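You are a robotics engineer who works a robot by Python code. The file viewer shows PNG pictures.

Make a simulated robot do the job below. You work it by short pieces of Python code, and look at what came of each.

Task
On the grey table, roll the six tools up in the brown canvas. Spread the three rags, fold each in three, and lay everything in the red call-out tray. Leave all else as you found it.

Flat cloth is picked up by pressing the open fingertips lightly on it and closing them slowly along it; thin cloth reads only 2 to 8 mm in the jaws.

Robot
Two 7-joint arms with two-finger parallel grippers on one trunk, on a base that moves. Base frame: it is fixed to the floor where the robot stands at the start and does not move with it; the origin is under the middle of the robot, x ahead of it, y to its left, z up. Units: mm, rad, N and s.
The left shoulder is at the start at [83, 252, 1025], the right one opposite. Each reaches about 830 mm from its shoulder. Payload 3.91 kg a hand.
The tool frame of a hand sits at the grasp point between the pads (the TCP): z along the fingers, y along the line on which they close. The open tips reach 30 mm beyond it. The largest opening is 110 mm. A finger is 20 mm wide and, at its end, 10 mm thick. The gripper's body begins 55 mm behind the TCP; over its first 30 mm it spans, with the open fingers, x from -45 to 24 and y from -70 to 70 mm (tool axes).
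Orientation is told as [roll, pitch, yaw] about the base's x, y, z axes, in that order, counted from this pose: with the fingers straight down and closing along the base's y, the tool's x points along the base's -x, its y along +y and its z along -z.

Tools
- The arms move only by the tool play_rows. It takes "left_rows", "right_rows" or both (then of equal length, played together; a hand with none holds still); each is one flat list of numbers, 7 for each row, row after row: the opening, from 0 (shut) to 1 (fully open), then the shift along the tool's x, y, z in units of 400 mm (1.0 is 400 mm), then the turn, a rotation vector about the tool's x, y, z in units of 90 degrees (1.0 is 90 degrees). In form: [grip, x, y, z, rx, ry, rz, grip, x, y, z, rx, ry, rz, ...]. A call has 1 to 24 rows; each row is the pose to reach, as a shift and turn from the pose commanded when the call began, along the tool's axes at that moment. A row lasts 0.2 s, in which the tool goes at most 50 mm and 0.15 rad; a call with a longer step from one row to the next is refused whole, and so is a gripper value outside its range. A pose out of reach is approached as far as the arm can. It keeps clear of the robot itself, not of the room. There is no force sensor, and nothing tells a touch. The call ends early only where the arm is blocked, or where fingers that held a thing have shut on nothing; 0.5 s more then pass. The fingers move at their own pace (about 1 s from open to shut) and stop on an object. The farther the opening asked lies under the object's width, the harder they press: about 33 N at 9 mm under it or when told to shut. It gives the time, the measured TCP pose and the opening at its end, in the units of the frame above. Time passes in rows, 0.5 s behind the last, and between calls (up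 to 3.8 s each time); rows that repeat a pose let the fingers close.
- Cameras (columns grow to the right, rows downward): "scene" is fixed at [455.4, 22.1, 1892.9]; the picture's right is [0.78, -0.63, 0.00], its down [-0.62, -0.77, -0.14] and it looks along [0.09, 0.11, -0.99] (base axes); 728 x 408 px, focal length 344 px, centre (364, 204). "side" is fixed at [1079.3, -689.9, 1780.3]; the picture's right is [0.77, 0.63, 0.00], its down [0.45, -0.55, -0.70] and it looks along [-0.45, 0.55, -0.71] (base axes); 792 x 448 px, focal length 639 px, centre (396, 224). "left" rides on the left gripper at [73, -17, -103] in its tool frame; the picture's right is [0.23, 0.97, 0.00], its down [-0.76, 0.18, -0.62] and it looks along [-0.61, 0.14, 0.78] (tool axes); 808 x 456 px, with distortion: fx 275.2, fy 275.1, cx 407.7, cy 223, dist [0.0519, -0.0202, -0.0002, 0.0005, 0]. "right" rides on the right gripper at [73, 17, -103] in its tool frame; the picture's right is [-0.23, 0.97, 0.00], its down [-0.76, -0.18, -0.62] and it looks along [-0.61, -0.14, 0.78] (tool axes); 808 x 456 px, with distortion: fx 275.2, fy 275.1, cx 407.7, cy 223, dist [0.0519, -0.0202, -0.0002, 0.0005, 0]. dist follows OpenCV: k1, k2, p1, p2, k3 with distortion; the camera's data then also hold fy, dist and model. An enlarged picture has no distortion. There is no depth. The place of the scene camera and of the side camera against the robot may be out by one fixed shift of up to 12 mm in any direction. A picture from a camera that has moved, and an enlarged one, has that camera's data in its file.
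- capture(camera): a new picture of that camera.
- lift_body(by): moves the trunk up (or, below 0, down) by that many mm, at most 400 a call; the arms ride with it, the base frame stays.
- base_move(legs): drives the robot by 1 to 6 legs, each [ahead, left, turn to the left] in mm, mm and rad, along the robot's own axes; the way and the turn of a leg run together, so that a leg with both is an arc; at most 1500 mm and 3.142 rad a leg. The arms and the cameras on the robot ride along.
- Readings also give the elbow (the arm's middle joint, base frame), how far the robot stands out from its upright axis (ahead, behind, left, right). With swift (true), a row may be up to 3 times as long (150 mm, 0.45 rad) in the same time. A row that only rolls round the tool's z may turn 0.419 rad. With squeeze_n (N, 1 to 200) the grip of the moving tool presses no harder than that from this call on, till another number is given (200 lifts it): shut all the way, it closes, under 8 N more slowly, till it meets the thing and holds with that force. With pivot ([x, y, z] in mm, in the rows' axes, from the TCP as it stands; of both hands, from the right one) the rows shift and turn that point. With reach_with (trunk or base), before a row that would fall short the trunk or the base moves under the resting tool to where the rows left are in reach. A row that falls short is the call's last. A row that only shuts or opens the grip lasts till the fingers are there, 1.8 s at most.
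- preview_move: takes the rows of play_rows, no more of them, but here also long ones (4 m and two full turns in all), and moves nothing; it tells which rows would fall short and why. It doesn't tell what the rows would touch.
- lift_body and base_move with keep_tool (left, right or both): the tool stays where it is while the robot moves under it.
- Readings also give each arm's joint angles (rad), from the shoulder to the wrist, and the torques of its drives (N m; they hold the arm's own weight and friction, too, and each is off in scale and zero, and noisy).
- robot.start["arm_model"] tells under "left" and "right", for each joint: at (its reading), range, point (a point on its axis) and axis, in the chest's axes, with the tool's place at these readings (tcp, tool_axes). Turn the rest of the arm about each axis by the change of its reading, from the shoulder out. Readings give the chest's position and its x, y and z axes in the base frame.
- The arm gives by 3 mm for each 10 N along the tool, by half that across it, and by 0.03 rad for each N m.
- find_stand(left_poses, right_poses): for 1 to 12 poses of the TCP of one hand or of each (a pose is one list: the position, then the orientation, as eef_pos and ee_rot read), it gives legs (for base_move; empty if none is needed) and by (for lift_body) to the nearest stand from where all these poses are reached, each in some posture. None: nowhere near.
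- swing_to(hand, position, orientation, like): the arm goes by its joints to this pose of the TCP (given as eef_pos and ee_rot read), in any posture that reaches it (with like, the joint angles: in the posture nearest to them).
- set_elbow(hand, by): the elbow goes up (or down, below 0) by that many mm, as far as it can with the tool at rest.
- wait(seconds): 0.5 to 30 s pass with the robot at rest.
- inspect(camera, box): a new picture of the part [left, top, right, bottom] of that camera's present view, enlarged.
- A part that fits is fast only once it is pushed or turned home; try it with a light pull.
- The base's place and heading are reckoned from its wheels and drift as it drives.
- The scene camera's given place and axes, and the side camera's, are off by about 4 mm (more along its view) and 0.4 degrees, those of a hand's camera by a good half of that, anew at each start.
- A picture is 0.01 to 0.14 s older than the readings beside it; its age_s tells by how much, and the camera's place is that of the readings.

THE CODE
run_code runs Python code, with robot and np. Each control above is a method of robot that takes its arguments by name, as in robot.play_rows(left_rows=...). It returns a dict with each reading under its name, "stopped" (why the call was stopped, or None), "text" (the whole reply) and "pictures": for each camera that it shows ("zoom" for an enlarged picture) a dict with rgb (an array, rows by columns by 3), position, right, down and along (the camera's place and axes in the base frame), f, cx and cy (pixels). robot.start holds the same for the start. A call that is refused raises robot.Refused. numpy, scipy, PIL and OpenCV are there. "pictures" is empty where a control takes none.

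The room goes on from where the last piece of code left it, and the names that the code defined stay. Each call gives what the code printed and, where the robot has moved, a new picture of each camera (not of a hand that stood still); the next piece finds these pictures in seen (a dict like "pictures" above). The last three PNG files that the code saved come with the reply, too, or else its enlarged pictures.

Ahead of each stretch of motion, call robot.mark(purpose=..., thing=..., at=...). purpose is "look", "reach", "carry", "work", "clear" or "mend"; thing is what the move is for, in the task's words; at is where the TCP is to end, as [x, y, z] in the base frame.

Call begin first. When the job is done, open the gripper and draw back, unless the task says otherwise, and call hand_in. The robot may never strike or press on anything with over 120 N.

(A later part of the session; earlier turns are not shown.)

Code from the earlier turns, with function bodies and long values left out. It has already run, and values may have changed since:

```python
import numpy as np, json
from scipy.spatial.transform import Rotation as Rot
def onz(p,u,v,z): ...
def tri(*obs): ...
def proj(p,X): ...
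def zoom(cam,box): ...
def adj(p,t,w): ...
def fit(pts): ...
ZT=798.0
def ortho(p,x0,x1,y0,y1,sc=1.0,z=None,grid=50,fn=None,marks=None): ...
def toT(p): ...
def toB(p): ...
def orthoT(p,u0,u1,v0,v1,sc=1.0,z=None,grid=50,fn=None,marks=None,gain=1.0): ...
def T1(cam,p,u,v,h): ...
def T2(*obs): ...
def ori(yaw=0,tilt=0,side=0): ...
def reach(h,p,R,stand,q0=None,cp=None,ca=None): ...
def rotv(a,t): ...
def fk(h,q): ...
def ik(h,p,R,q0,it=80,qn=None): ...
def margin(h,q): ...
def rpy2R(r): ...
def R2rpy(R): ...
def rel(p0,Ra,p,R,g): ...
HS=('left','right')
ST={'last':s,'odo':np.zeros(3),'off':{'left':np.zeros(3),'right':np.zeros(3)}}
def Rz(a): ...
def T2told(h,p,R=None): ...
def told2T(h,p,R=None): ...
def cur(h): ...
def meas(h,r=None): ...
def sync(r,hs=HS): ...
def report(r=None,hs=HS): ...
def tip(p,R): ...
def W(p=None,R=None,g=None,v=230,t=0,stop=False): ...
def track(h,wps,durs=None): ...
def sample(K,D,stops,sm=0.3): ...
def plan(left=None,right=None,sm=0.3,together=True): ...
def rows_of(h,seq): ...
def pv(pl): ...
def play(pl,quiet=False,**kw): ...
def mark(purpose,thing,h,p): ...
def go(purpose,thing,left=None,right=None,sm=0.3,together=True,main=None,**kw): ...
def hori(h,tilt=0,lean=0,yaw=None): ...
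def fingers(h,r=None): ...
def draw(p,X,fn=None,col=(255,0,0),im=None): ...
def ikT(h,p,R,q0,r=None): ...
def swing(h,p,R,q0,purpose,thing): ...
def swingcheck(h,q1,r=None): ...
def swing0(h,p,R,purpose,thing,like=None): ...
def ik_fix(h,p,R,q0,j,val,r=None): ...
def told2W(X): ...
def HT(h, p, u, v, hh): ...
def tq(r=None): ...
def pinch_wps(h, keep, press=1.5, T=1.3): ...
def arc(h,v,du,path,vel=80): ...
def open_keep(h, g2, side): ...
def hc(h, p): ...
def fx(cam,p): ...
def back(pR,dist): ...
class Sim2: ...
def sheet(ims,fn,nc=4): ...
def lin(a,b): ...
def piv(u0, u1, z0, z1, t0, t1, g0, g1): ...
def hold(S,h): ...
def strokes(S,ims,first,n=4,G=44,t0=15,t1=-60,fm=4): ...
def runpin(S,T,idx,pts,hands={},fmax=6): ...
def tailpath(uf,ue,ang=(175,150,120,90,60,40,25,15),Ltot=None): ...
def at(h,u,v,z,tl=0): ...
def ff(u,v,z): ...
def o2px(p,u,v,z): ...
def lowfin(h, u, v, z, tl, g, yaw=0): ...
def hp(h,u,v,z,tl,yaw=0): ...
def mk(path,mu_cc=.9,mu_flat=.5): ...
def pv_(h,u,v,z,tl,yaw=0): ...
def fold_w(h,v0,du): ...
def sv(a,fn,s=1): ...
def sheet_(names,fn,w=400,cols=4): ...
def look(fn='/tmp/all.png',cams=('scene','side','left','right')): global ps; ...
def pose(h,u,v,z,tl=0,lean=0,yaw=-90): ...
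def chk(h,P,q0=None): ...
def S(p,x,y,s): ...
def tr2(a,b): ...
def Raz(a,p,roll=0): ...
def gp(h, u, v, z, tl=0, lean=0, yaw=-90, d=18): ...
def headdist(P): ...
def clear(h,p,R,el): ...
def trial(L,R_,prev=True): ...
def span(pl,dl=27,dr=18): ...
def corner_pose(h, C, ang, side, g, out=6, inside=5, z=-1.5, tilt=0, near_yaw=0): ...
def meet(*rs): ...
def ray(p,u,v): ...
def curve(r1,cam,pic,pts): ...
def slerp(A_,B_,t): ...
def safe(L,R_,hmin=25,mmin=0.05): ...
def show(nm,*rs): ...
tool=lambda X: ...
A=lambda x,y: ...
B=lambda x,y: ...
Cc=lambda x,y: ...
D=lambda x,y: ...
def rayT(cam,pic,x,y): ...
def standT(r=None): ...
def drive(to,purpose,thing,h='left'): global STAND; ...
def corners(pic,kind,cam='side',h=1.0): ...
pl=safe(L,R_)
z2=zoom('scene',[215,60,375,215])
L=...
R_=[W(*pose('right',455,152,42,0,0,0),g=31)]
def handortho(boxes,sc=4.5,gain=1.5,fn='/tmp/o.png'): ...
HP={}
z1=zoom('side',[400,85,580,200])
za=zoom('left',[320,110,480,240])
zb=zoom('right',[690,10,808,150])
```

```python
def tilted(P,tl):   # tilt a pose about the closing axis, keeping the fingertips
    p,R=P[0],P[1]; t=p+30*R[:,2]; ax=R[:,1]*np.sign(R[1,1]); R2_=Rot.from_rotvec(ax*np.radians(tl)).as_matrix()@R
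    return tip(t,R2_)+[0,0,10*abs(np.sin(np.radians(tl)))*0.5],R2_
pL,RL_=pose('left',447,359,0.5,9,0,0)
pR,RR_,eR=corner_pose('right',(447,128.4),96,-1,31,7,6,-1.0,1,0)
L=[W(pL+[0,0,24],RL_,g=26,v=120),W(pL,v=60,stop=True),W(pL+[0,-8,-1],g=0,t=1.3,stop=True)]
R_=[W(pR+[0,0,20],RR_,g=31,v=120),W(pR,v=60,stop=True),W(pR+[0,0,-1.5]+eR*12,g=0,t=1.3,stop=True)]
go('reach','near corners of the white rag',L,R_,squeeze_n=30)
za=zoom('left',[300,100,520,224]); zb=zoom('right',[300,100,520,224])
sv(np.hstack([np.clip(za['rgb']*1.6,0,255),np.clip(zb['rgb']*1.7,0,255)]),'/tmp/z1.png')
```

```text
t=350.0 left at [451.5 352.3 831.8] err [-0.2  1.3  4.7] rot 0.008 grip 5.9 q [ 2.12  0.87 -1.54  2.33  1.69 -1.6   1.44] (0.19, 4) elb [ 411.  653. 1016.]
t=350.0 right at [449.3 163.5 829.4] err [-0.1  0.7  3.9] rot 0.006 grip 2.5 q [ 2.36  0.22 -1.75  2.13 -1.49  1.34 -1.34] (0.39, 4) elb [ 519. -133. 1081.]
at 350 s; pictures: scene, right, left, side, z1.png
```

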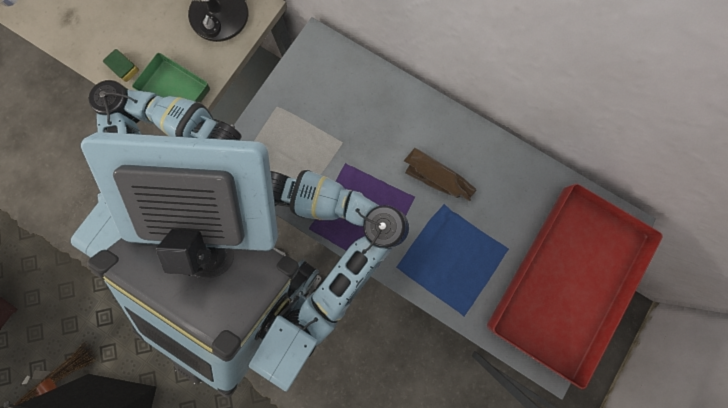

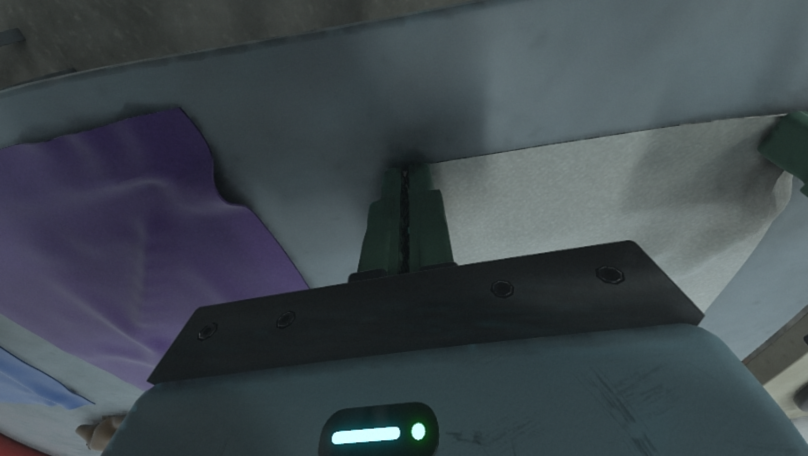

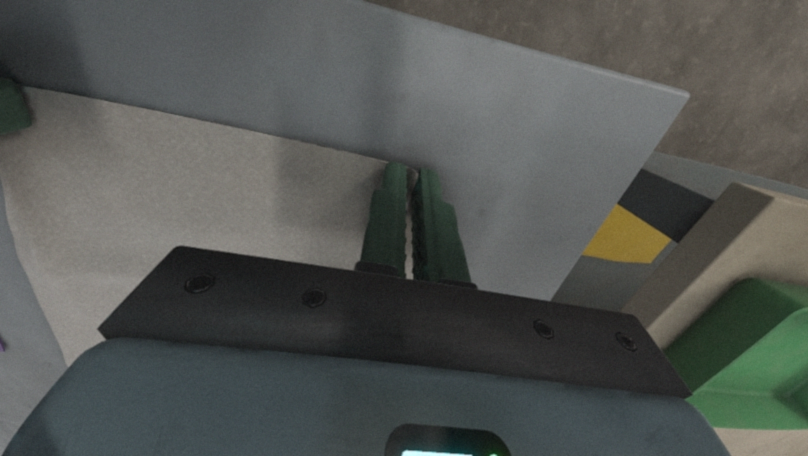

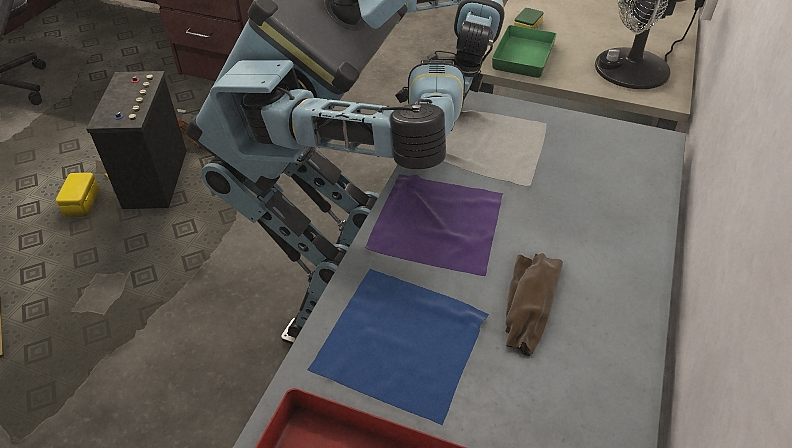

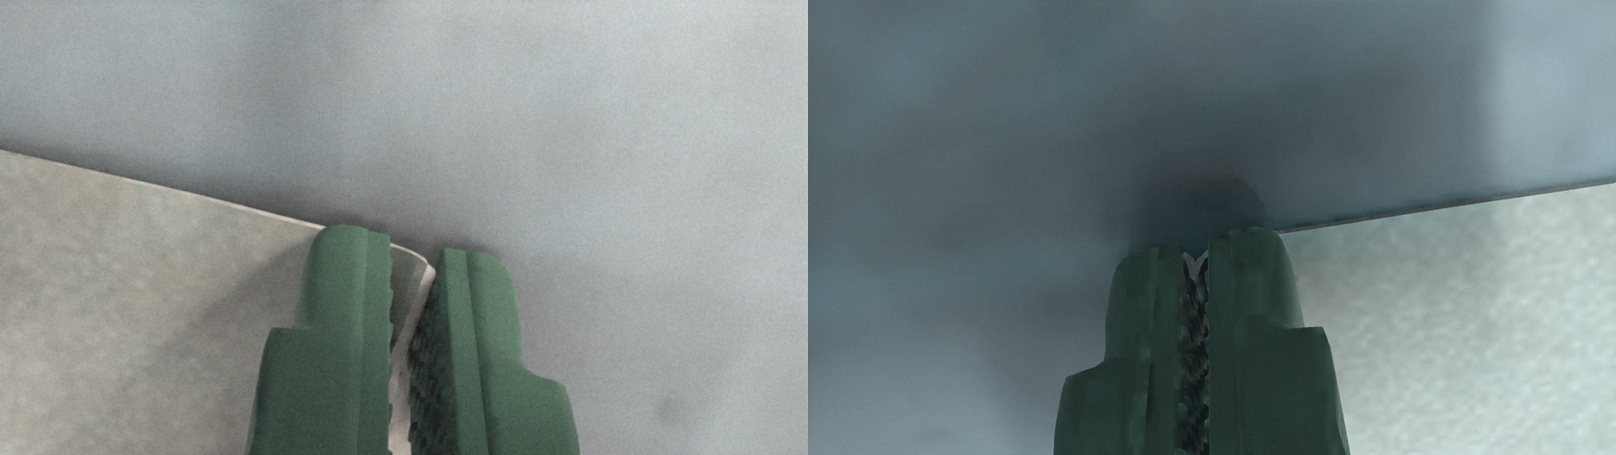

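```python
tl_=cur('left')[0]+30*cur('left')[1][:,2]; tr_=cur('right')[0]+30*cur('right')[1][:,2]; print(tl_,tr_)
L=[W(*pose('left',447,351,6,9,0,0),t=0.4),W(*pose('left',455,350,24,12,0,0),v=80)]
R_=[W(*pose('right',449,163,5,0,0,5),t=0.4),W(*pose('right',458,164,24,6,0,3),v=80)]
go('work','white rag, first fold',L,R_,squeeze_n=30)
za=zoom('left',[300,100,520,224]); zb=zoom('right',[300,100,520,224])
sv(np.hstack([np.clip(za['rgb']*1.6,0,255),np.clip(zb['rgb']*1.7,0,255)]),'/tmp/z1.png')
```

```text
[447.  351.  797.5] [449.36 163.34 795.5 ]
t=351.5 left at [461.2 350.1 852. ] err [-0.   0.1  0.7] rot 0.005 grip 2.3 q [ 2.15  0.84 -1.51  2.26  1.8  -1.65  1.4 ] (0.26, 4) elb [ 418.  647. 1024.]
t=351.5 right at [461.  164.8 852.5] err [-0.2  0.8  0.7] rot 0.004 grip 2.3 q [ 2.36  0.24 -1.69  2.03 -1.33  1.4  -1.42] (0.49, 4) elb [ 519. -140. 1082.]
at 351 s; pictures: scene, right, left, side, z1.png
```

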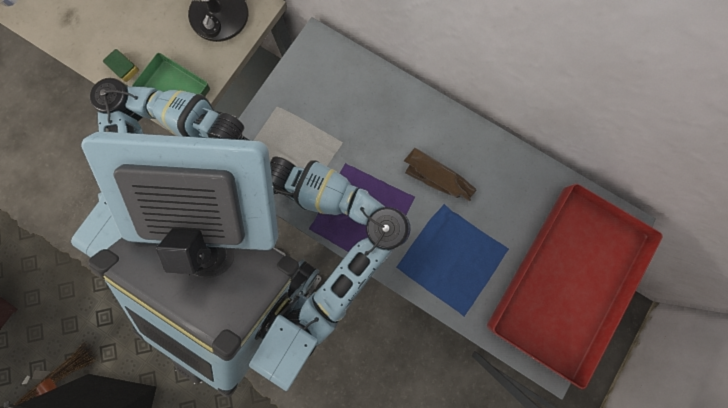

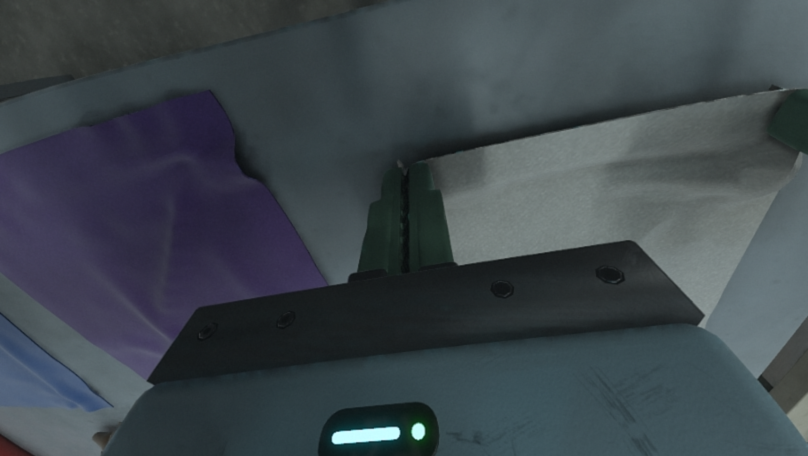

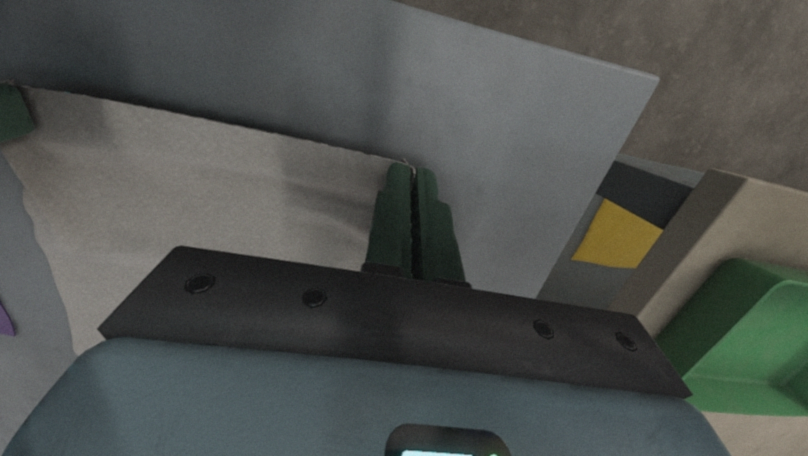

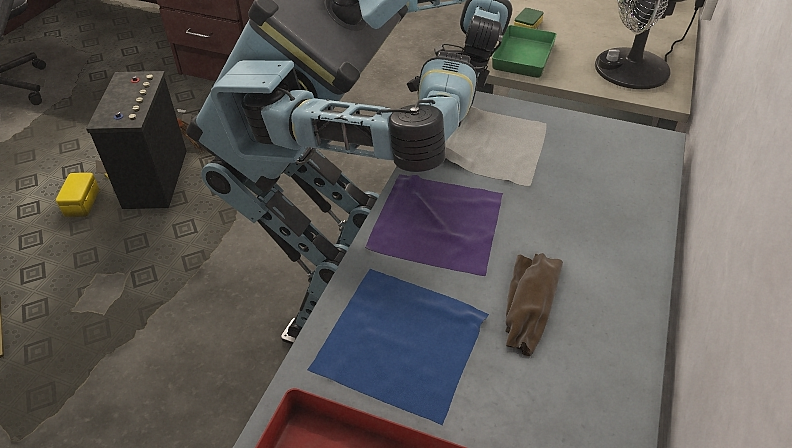

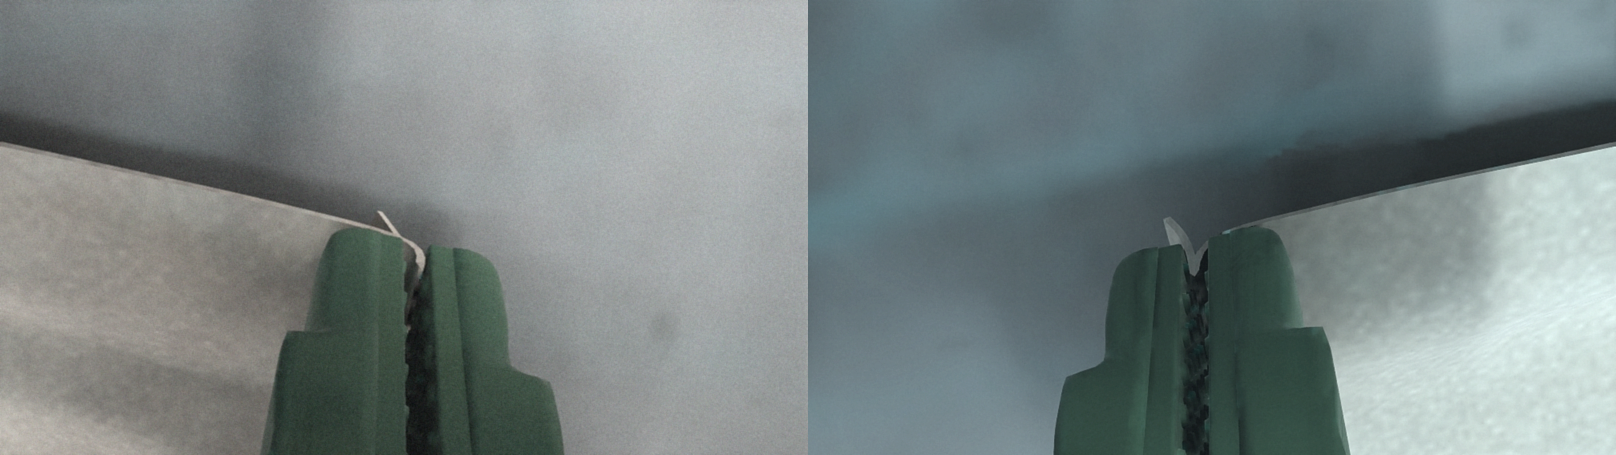

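```python
L=[W(*pose('left',482,350,52,18,0,0),v=130),W(*pose('left',528,350,52,25,0,0),v=130),W(*pose('left',567,350,24,30,0,0),v=110)]
R_=[W(*pose('right',486,165,52,15,0,2),v=130),W(*pose('right',532,165,52,24,0,2),v=130),W(*pose('right',572,165,24,30,0,2),v=110)]
safe(L,R_)
go('work','white rag, first fold',L,R_,squeeze_n=30)
z1=zoom('side',[400,75,580,200]); sv(np.clip(z1['rgb']*1.2,0,255),'/tmp/z1.png',1.3)
```

```text
left margin (0.29, 4) head (206, 4) err 0
right margin (0.36, 6) head (107, 5) err 0
t=353.5 left at [581.4 350.5 848.2] err [-0.6  0.5  0.2] rot 0.002 grip 2.3 q [ 2.17  0.58 -1.61  1.54  2.   -1.84  0.98] (0.17, 6) elb [ 469.  579. 1026.]
t=353.5 right at [586.6 166.6 847.8] err [-0.4  1.6 -0.2] rot 0.003 grip 2.5 q [ 2.2   0.12 -1.66  1.24 -1.04  1.73 -2.02] (0.28, 6) elb [ 527.  -99. 1031.]
at 354 s; pictures: scene, right, left, side, z1.png
```

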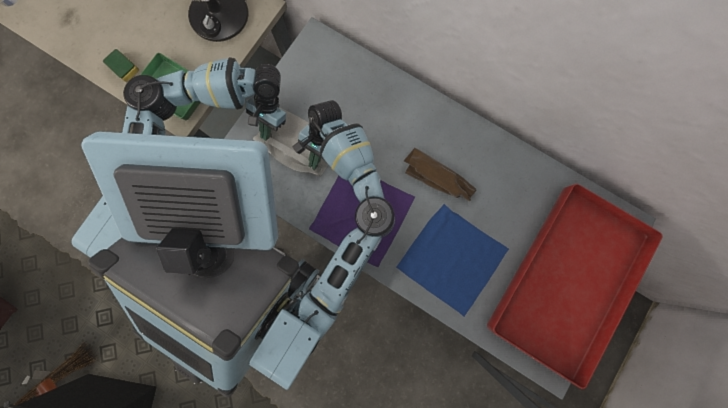

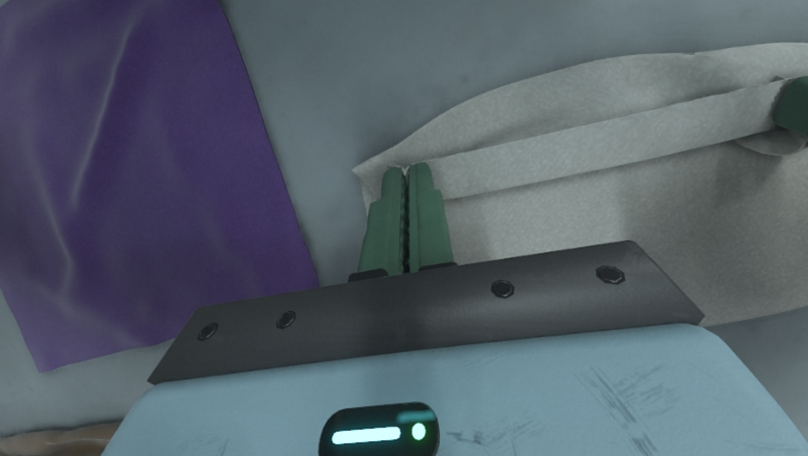

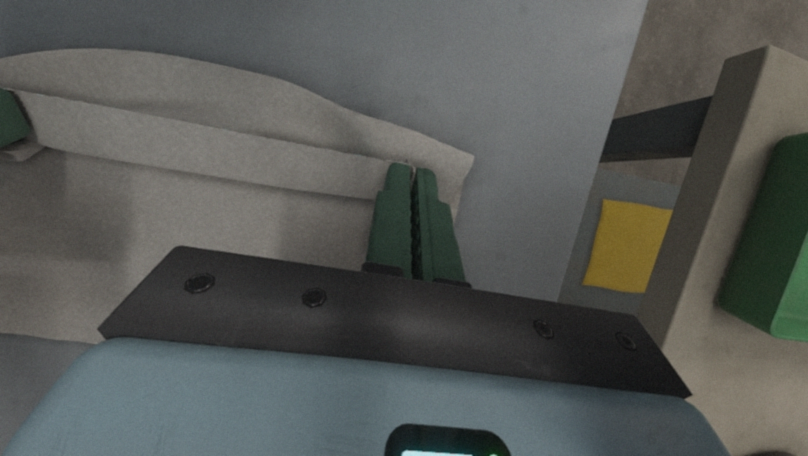

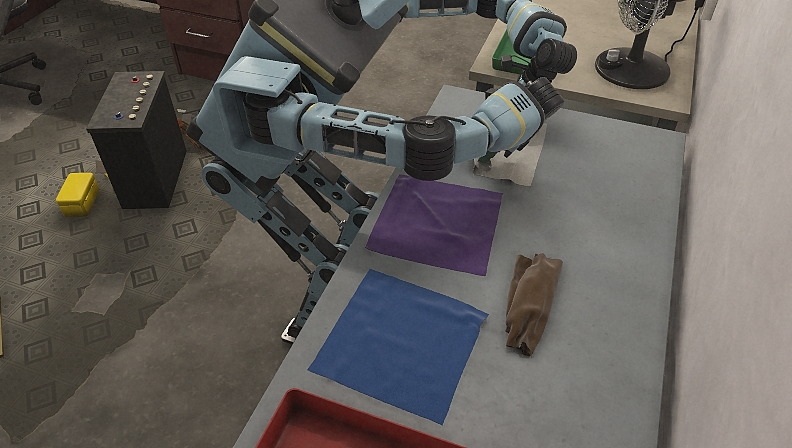

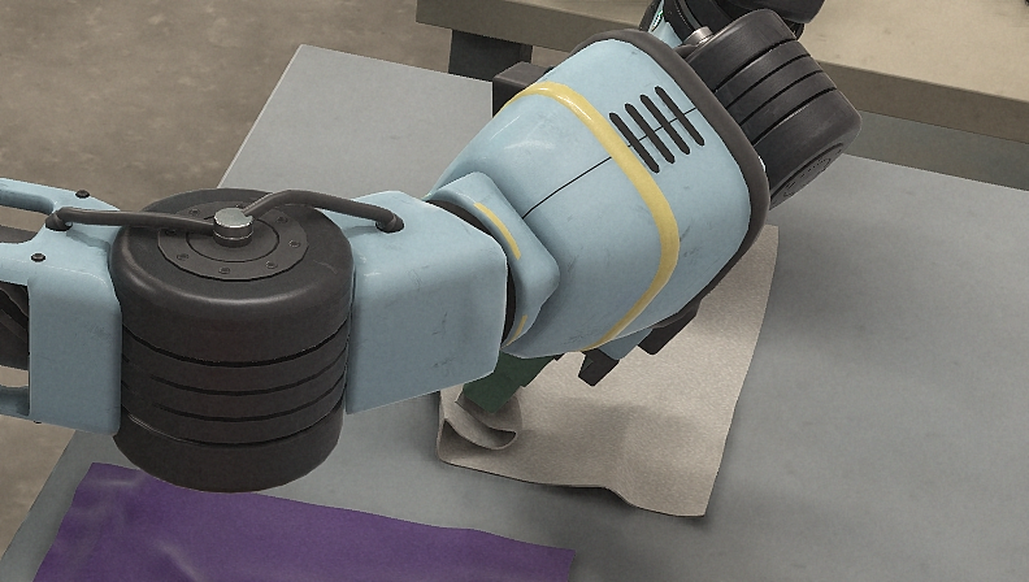

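```python
z2=zoom('scene',[235,85,365,200]); z1=zoom('side',[460,140,550,195])
P={h:robot.capture(camera=h)['pictures'][h] for h in HS}
ims=[orthoT(fx('scene',z2),480,730,100,420,2.4,z=ZT+4,grid=20,gain=1.3),orthoT(fx('side',z1),480,730,100,420,2.4,z=ZT+2,grid=20,gain=1.2)]
ims2=[orthoT(fx(h,P[h]),480,730,100,420,2.4,z=ZT+6,grid=20,gain=1.4) for h in HS]
sv(np.vstack([np.hstack(ims),np.hstack(ims2)]),'/tmp/o.png'); sv(np.clip(z1['rgb']*1.3,0,255),'/tmp/z1.png',1.2)
```

```text
at 354 s; pictures: o.png, z1.png
```

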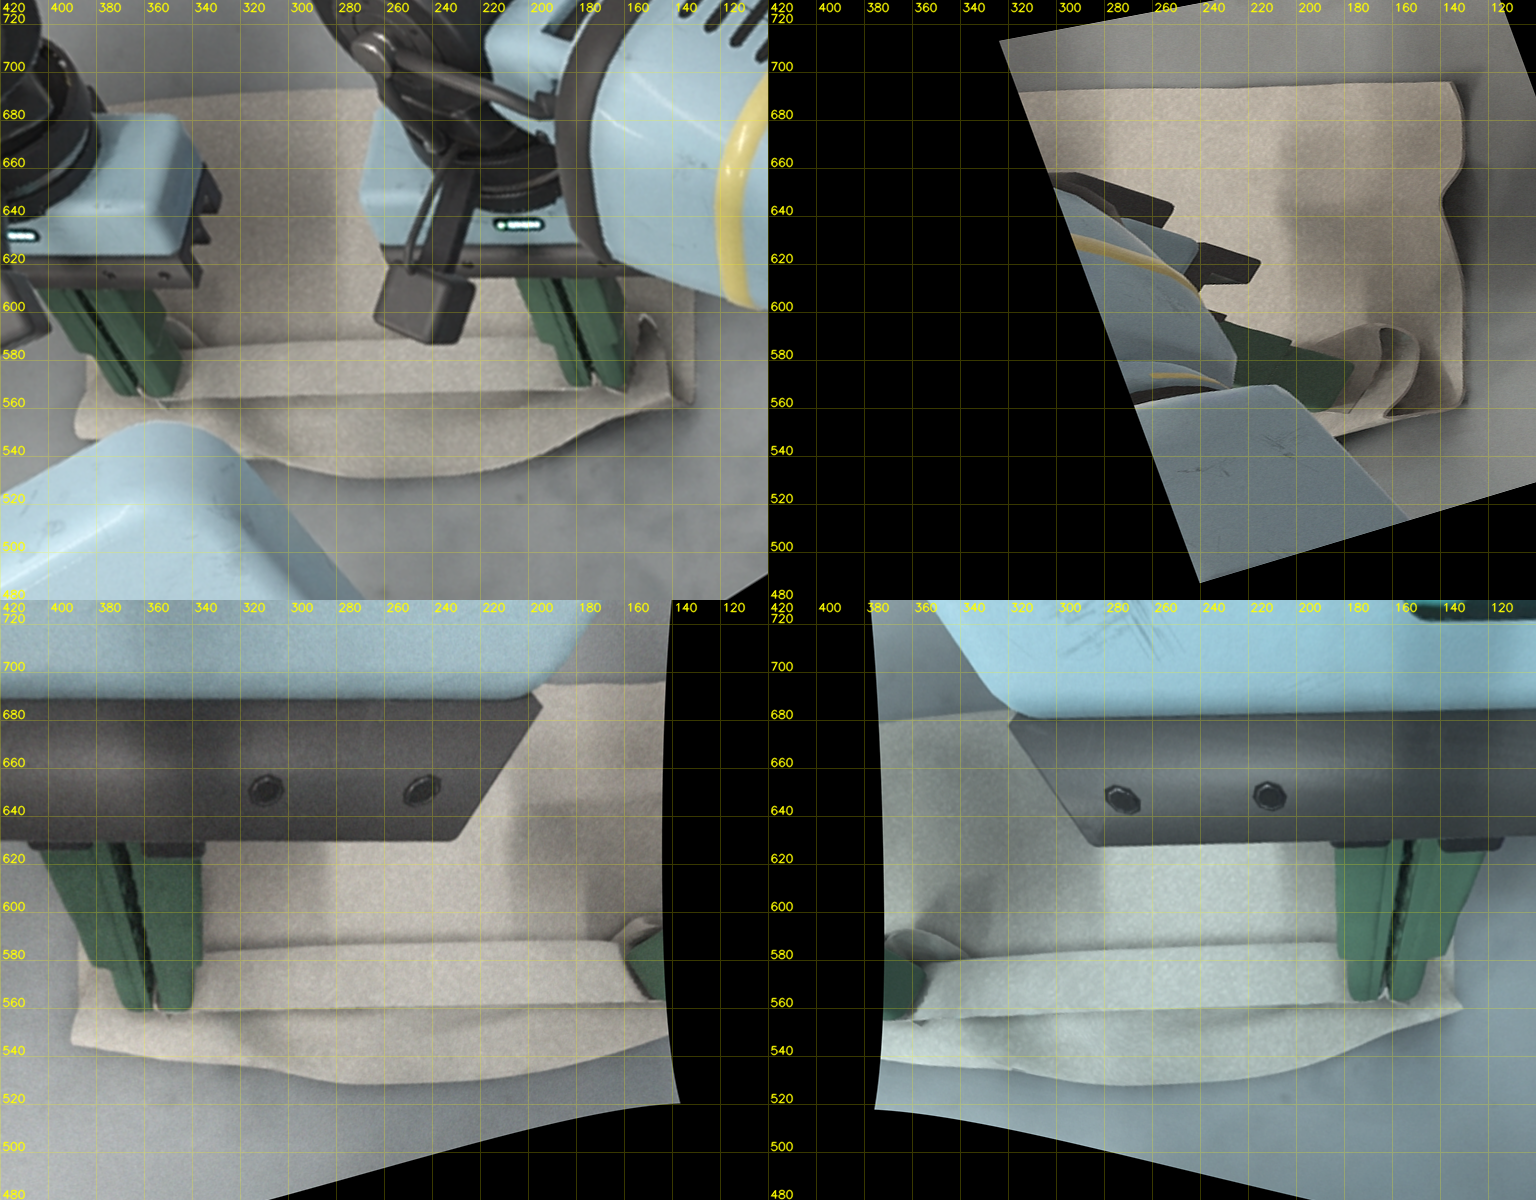

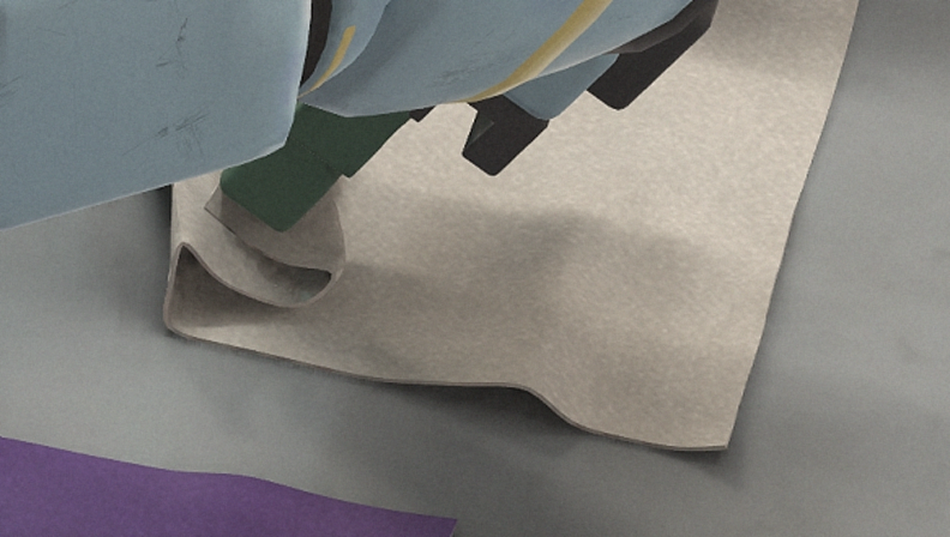

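```python
L=[W(*pose('left',558,350,36,30,0,0),v=80),W(*pose('left',543,350,38,30,0,0),v=60)]
R_=[W(*pose('right',562,165,36,30,0,2),v=80),W(*pose('right',546,165,38,30,0,2),v=60)]
go('work','white rag, first fold',L,R_,squeeze_n=30)
def foldview(u0,u1,v0,v1,sbox,dbox,g=(1.3,1.2,1.4),z=4):
    global z1,z2,P
    z2=zoom('scene',sbox); z1=zoom('side',dbox); P={h:robot.capture(camera=h)['pictures'][h] for h in HS}
    sc=760/(v1-v0)
    ims=[orthoT(fx('scene',z2),u0,u1,v0,v1,sc,z=ZT+z,grid=20,gain=g[0]),orthoT(fx('side',z1),u0,u1,v0,v1,sc,z=ZT+z,grid=20,gain=g[1])]
    ims2=[orthoT(fx(h,P[h]),u0,u1,v0,v1,sc,z=ZT+z+2,grid=20,gain=g[2]) for h in HS]
    sv(np.vstack([np.hstack(ims),np.hstack(ims2)]),'/tmp/o.png'); sv(np.clip(z1['rgb']*g[1],0,255),'/tmp/z1.png',1.2)
foldview(480,720,100,420,[235,85,365,200],[450,130,560,195])
```

```text
t=354.7 left at [557.8 350.8 862. ] err [-0.2  0.8  0. ] rot 0.004 grip 2.3 q [ 2.18  0.63 -1.59  1.65  2.03 -1.83  1.06] (0.17, 6) elb [ 461.  592. 1031.]
t=354.7 right at [560.8 166.5 862.1] err [-0.2  1.5  0.1] rot 0.002 grip 2.3 q [ 2.22  0.16 -1.63  1.37 -1.02  1.7  -1.92] (0.31, 6) elb [ 526. -113. 1038.]
at 355 s; pictures: scene, right, left, side, o.png, z1.png
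```

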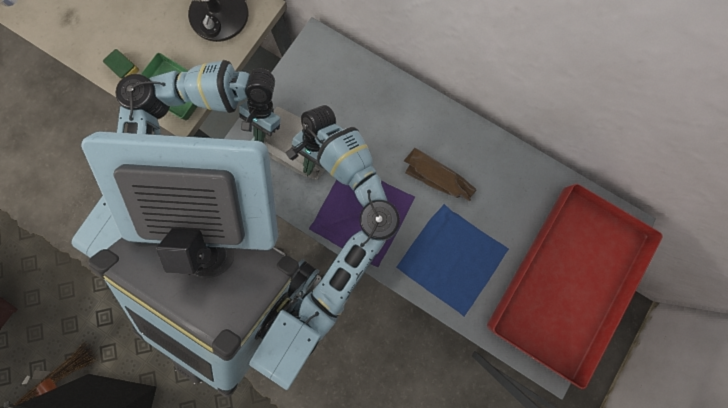

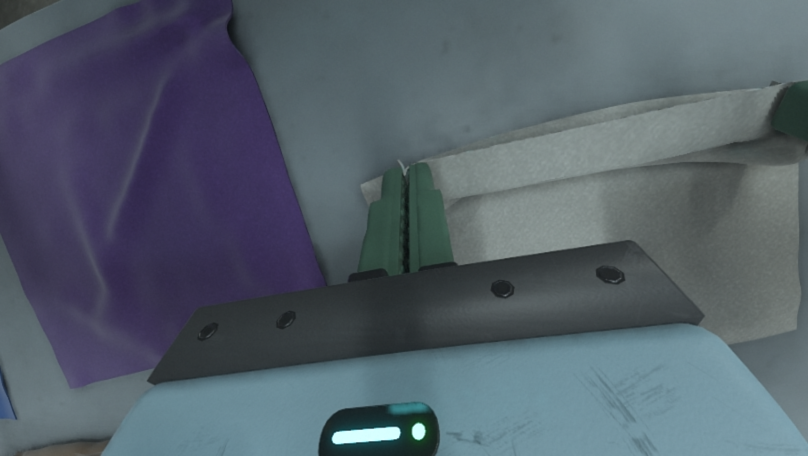

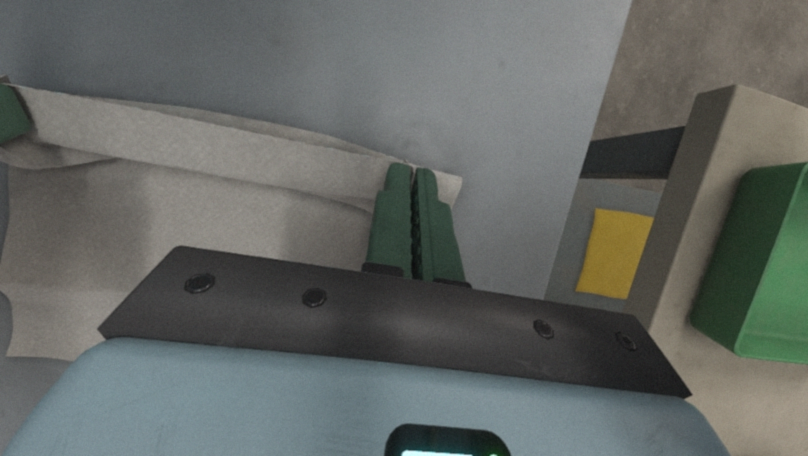

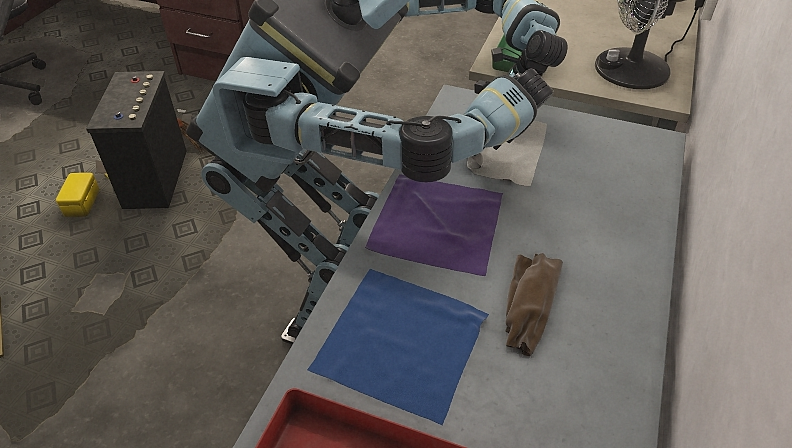

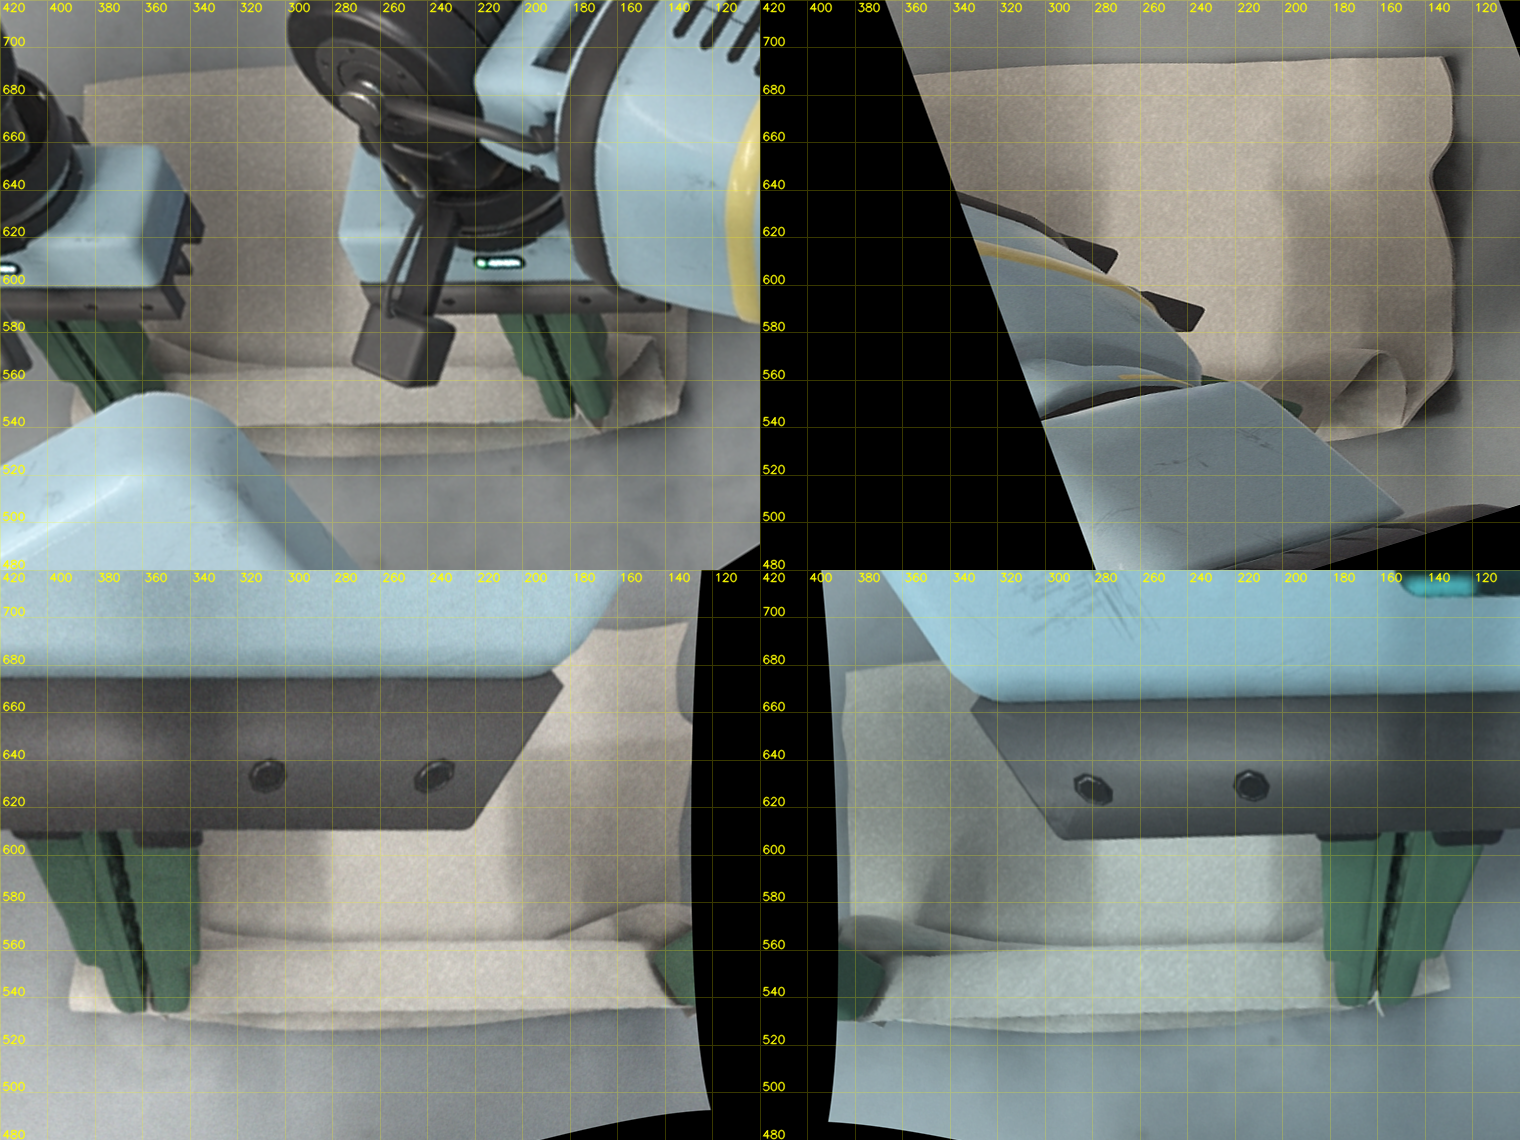

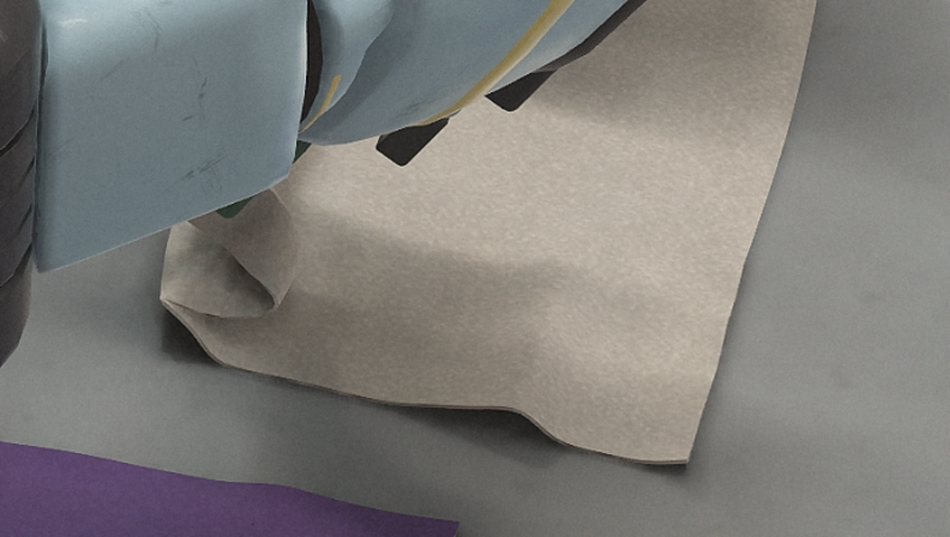

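```python
import inspect as _insp
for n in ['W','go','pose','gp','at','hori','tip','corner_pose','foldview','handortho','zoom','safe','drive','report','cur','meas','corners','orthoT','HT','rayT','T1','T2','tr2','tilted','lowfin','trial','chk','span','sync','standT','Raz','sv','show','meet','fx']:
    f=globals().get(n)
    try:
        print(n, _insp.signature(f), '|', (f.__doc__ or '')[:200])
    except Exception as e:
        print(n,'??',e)
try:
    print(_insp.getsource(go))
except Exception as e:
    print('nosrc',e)
print(ST)
report()
```

```text
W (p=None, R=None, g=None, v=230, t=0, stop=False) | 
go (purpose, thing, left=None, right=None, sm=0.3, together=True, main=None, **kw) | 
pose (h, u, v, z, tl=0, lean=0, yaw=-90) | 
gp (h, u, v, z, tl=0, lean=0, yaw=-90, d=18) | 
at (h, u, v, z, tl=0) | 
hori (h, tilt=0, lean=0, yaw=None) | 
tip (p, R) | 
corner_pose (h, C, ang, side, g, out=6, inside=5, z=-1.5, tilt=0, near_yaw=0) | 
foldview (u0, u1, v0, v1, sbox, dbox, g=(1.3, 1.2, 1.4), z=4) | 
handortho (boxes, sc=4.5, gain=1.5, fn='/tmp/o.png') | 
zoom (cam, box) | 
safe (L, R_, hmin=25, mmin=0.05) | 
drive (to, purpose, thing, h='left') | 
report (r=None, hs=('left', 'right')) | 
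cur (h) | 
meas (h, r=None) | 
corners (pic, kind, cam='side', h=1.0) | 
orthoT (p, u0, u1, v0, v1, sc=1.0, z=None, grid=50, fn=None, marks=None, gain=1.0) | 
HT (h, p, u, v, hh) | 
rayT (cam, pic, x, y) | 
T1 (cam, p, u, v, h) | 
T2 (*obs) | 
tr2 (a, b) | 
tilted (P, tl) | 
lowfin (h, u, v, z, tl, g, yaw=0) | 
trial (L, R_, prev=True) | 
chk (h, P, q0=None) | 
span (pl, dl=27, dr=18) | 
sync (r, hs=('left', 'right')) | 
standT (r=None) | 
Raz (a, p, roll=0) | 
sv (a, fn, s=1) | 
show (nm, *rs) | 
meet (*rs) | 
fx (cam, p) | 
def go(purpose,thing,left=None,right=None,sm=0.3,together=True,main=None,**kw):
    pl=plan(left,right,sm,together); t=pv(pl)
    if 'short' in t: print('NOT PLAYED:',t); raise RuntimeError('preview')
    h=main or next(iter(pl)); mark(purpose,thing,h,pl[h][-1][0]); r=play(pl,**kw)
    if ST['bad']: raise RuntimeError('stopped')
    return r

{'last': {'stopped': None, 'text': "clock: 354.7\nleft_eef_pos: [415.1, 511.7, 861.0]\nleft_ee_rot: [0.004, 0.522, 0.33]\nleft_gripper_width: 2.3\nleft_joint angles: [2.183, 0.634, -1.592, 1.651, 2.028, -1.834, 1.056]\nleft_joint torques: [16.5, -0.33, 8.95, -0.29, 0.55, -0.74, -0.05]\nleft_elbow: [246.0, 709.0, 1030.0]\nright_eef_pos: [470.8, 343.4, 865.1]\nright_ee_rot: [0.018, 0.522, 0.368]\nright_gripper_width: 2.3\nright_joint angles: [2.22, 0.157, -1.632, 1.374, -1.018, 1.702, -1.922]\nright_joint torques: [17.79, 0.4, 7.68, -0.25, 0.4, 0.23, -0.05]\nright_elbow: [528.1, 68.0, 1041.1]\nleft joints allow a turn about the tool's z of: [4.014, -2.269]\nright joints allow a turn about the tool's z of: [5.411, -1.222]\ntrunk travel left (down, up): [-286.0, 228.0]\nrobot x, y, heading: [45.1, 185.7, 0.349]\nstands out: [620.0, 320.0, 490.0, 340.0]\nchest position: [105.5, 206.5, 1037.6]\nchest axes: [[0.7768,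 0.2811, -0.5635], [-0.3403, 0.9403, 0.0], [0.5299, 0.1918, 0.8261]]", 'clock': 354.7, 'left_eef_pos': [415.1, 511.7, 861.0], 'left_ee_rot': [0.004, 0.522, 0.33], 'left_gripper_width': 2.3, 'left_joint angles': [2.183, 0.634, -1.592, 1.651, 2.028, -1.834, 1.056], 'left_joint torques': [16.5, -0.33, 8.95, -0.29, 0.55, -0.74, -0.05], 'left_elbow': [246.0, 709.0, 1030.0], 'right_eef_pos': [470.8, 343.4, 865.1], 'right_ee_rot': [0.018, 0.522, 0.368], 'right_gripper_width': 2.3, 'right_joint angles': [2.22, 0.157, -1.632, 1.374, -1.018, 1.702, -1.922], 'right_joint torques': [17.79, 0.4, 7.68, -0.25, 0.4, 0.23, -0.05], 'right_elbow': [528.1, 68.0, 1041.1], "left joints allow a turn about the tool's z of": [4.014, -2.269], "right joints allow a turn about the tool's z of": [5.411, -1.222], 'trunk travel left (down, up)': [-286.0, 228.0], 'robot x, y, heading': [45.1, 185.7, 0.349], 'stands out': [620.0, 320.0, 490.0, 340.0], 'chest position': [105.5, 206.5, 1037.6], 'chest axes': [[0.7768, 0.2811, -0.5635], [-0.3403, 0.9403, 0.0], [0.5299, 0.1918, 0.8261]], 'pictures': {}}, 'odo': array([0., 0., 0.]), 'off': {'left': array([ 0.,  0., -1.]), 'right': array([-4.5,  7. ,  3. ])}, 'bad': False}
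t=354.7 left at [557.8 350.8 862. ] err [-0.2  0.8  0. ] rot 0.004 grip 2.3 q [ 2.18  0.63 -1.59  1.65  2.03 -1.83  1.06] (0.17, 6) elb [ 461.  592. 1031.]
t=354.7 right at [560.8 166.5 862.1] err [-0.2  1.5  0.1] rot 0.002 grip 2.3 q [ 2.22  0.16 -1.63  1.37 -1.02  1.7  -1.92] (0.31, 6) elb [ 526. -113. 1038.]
at 355 s; pictures: none, as the robot has not moved
```

```python
a=robot.capture(camera='scene')['pictures']['scene']; b=robot.capture(camera='side')['pictures']['side']
l=robot.capture(camera='left')['pictures']['left']; r_=robot.capture(camera='right')['pictures']['right']
sv(a['rgb'],'/tmp/a.png',2); sv(b['rgb'],'/tmp/b.png',2); sv(np.vstack([l['rgb'],r_['rgb']]),'/tmp/c.png',1.5)
```

```text
at 355 s; pictures: a.png, b.png, c.png
```

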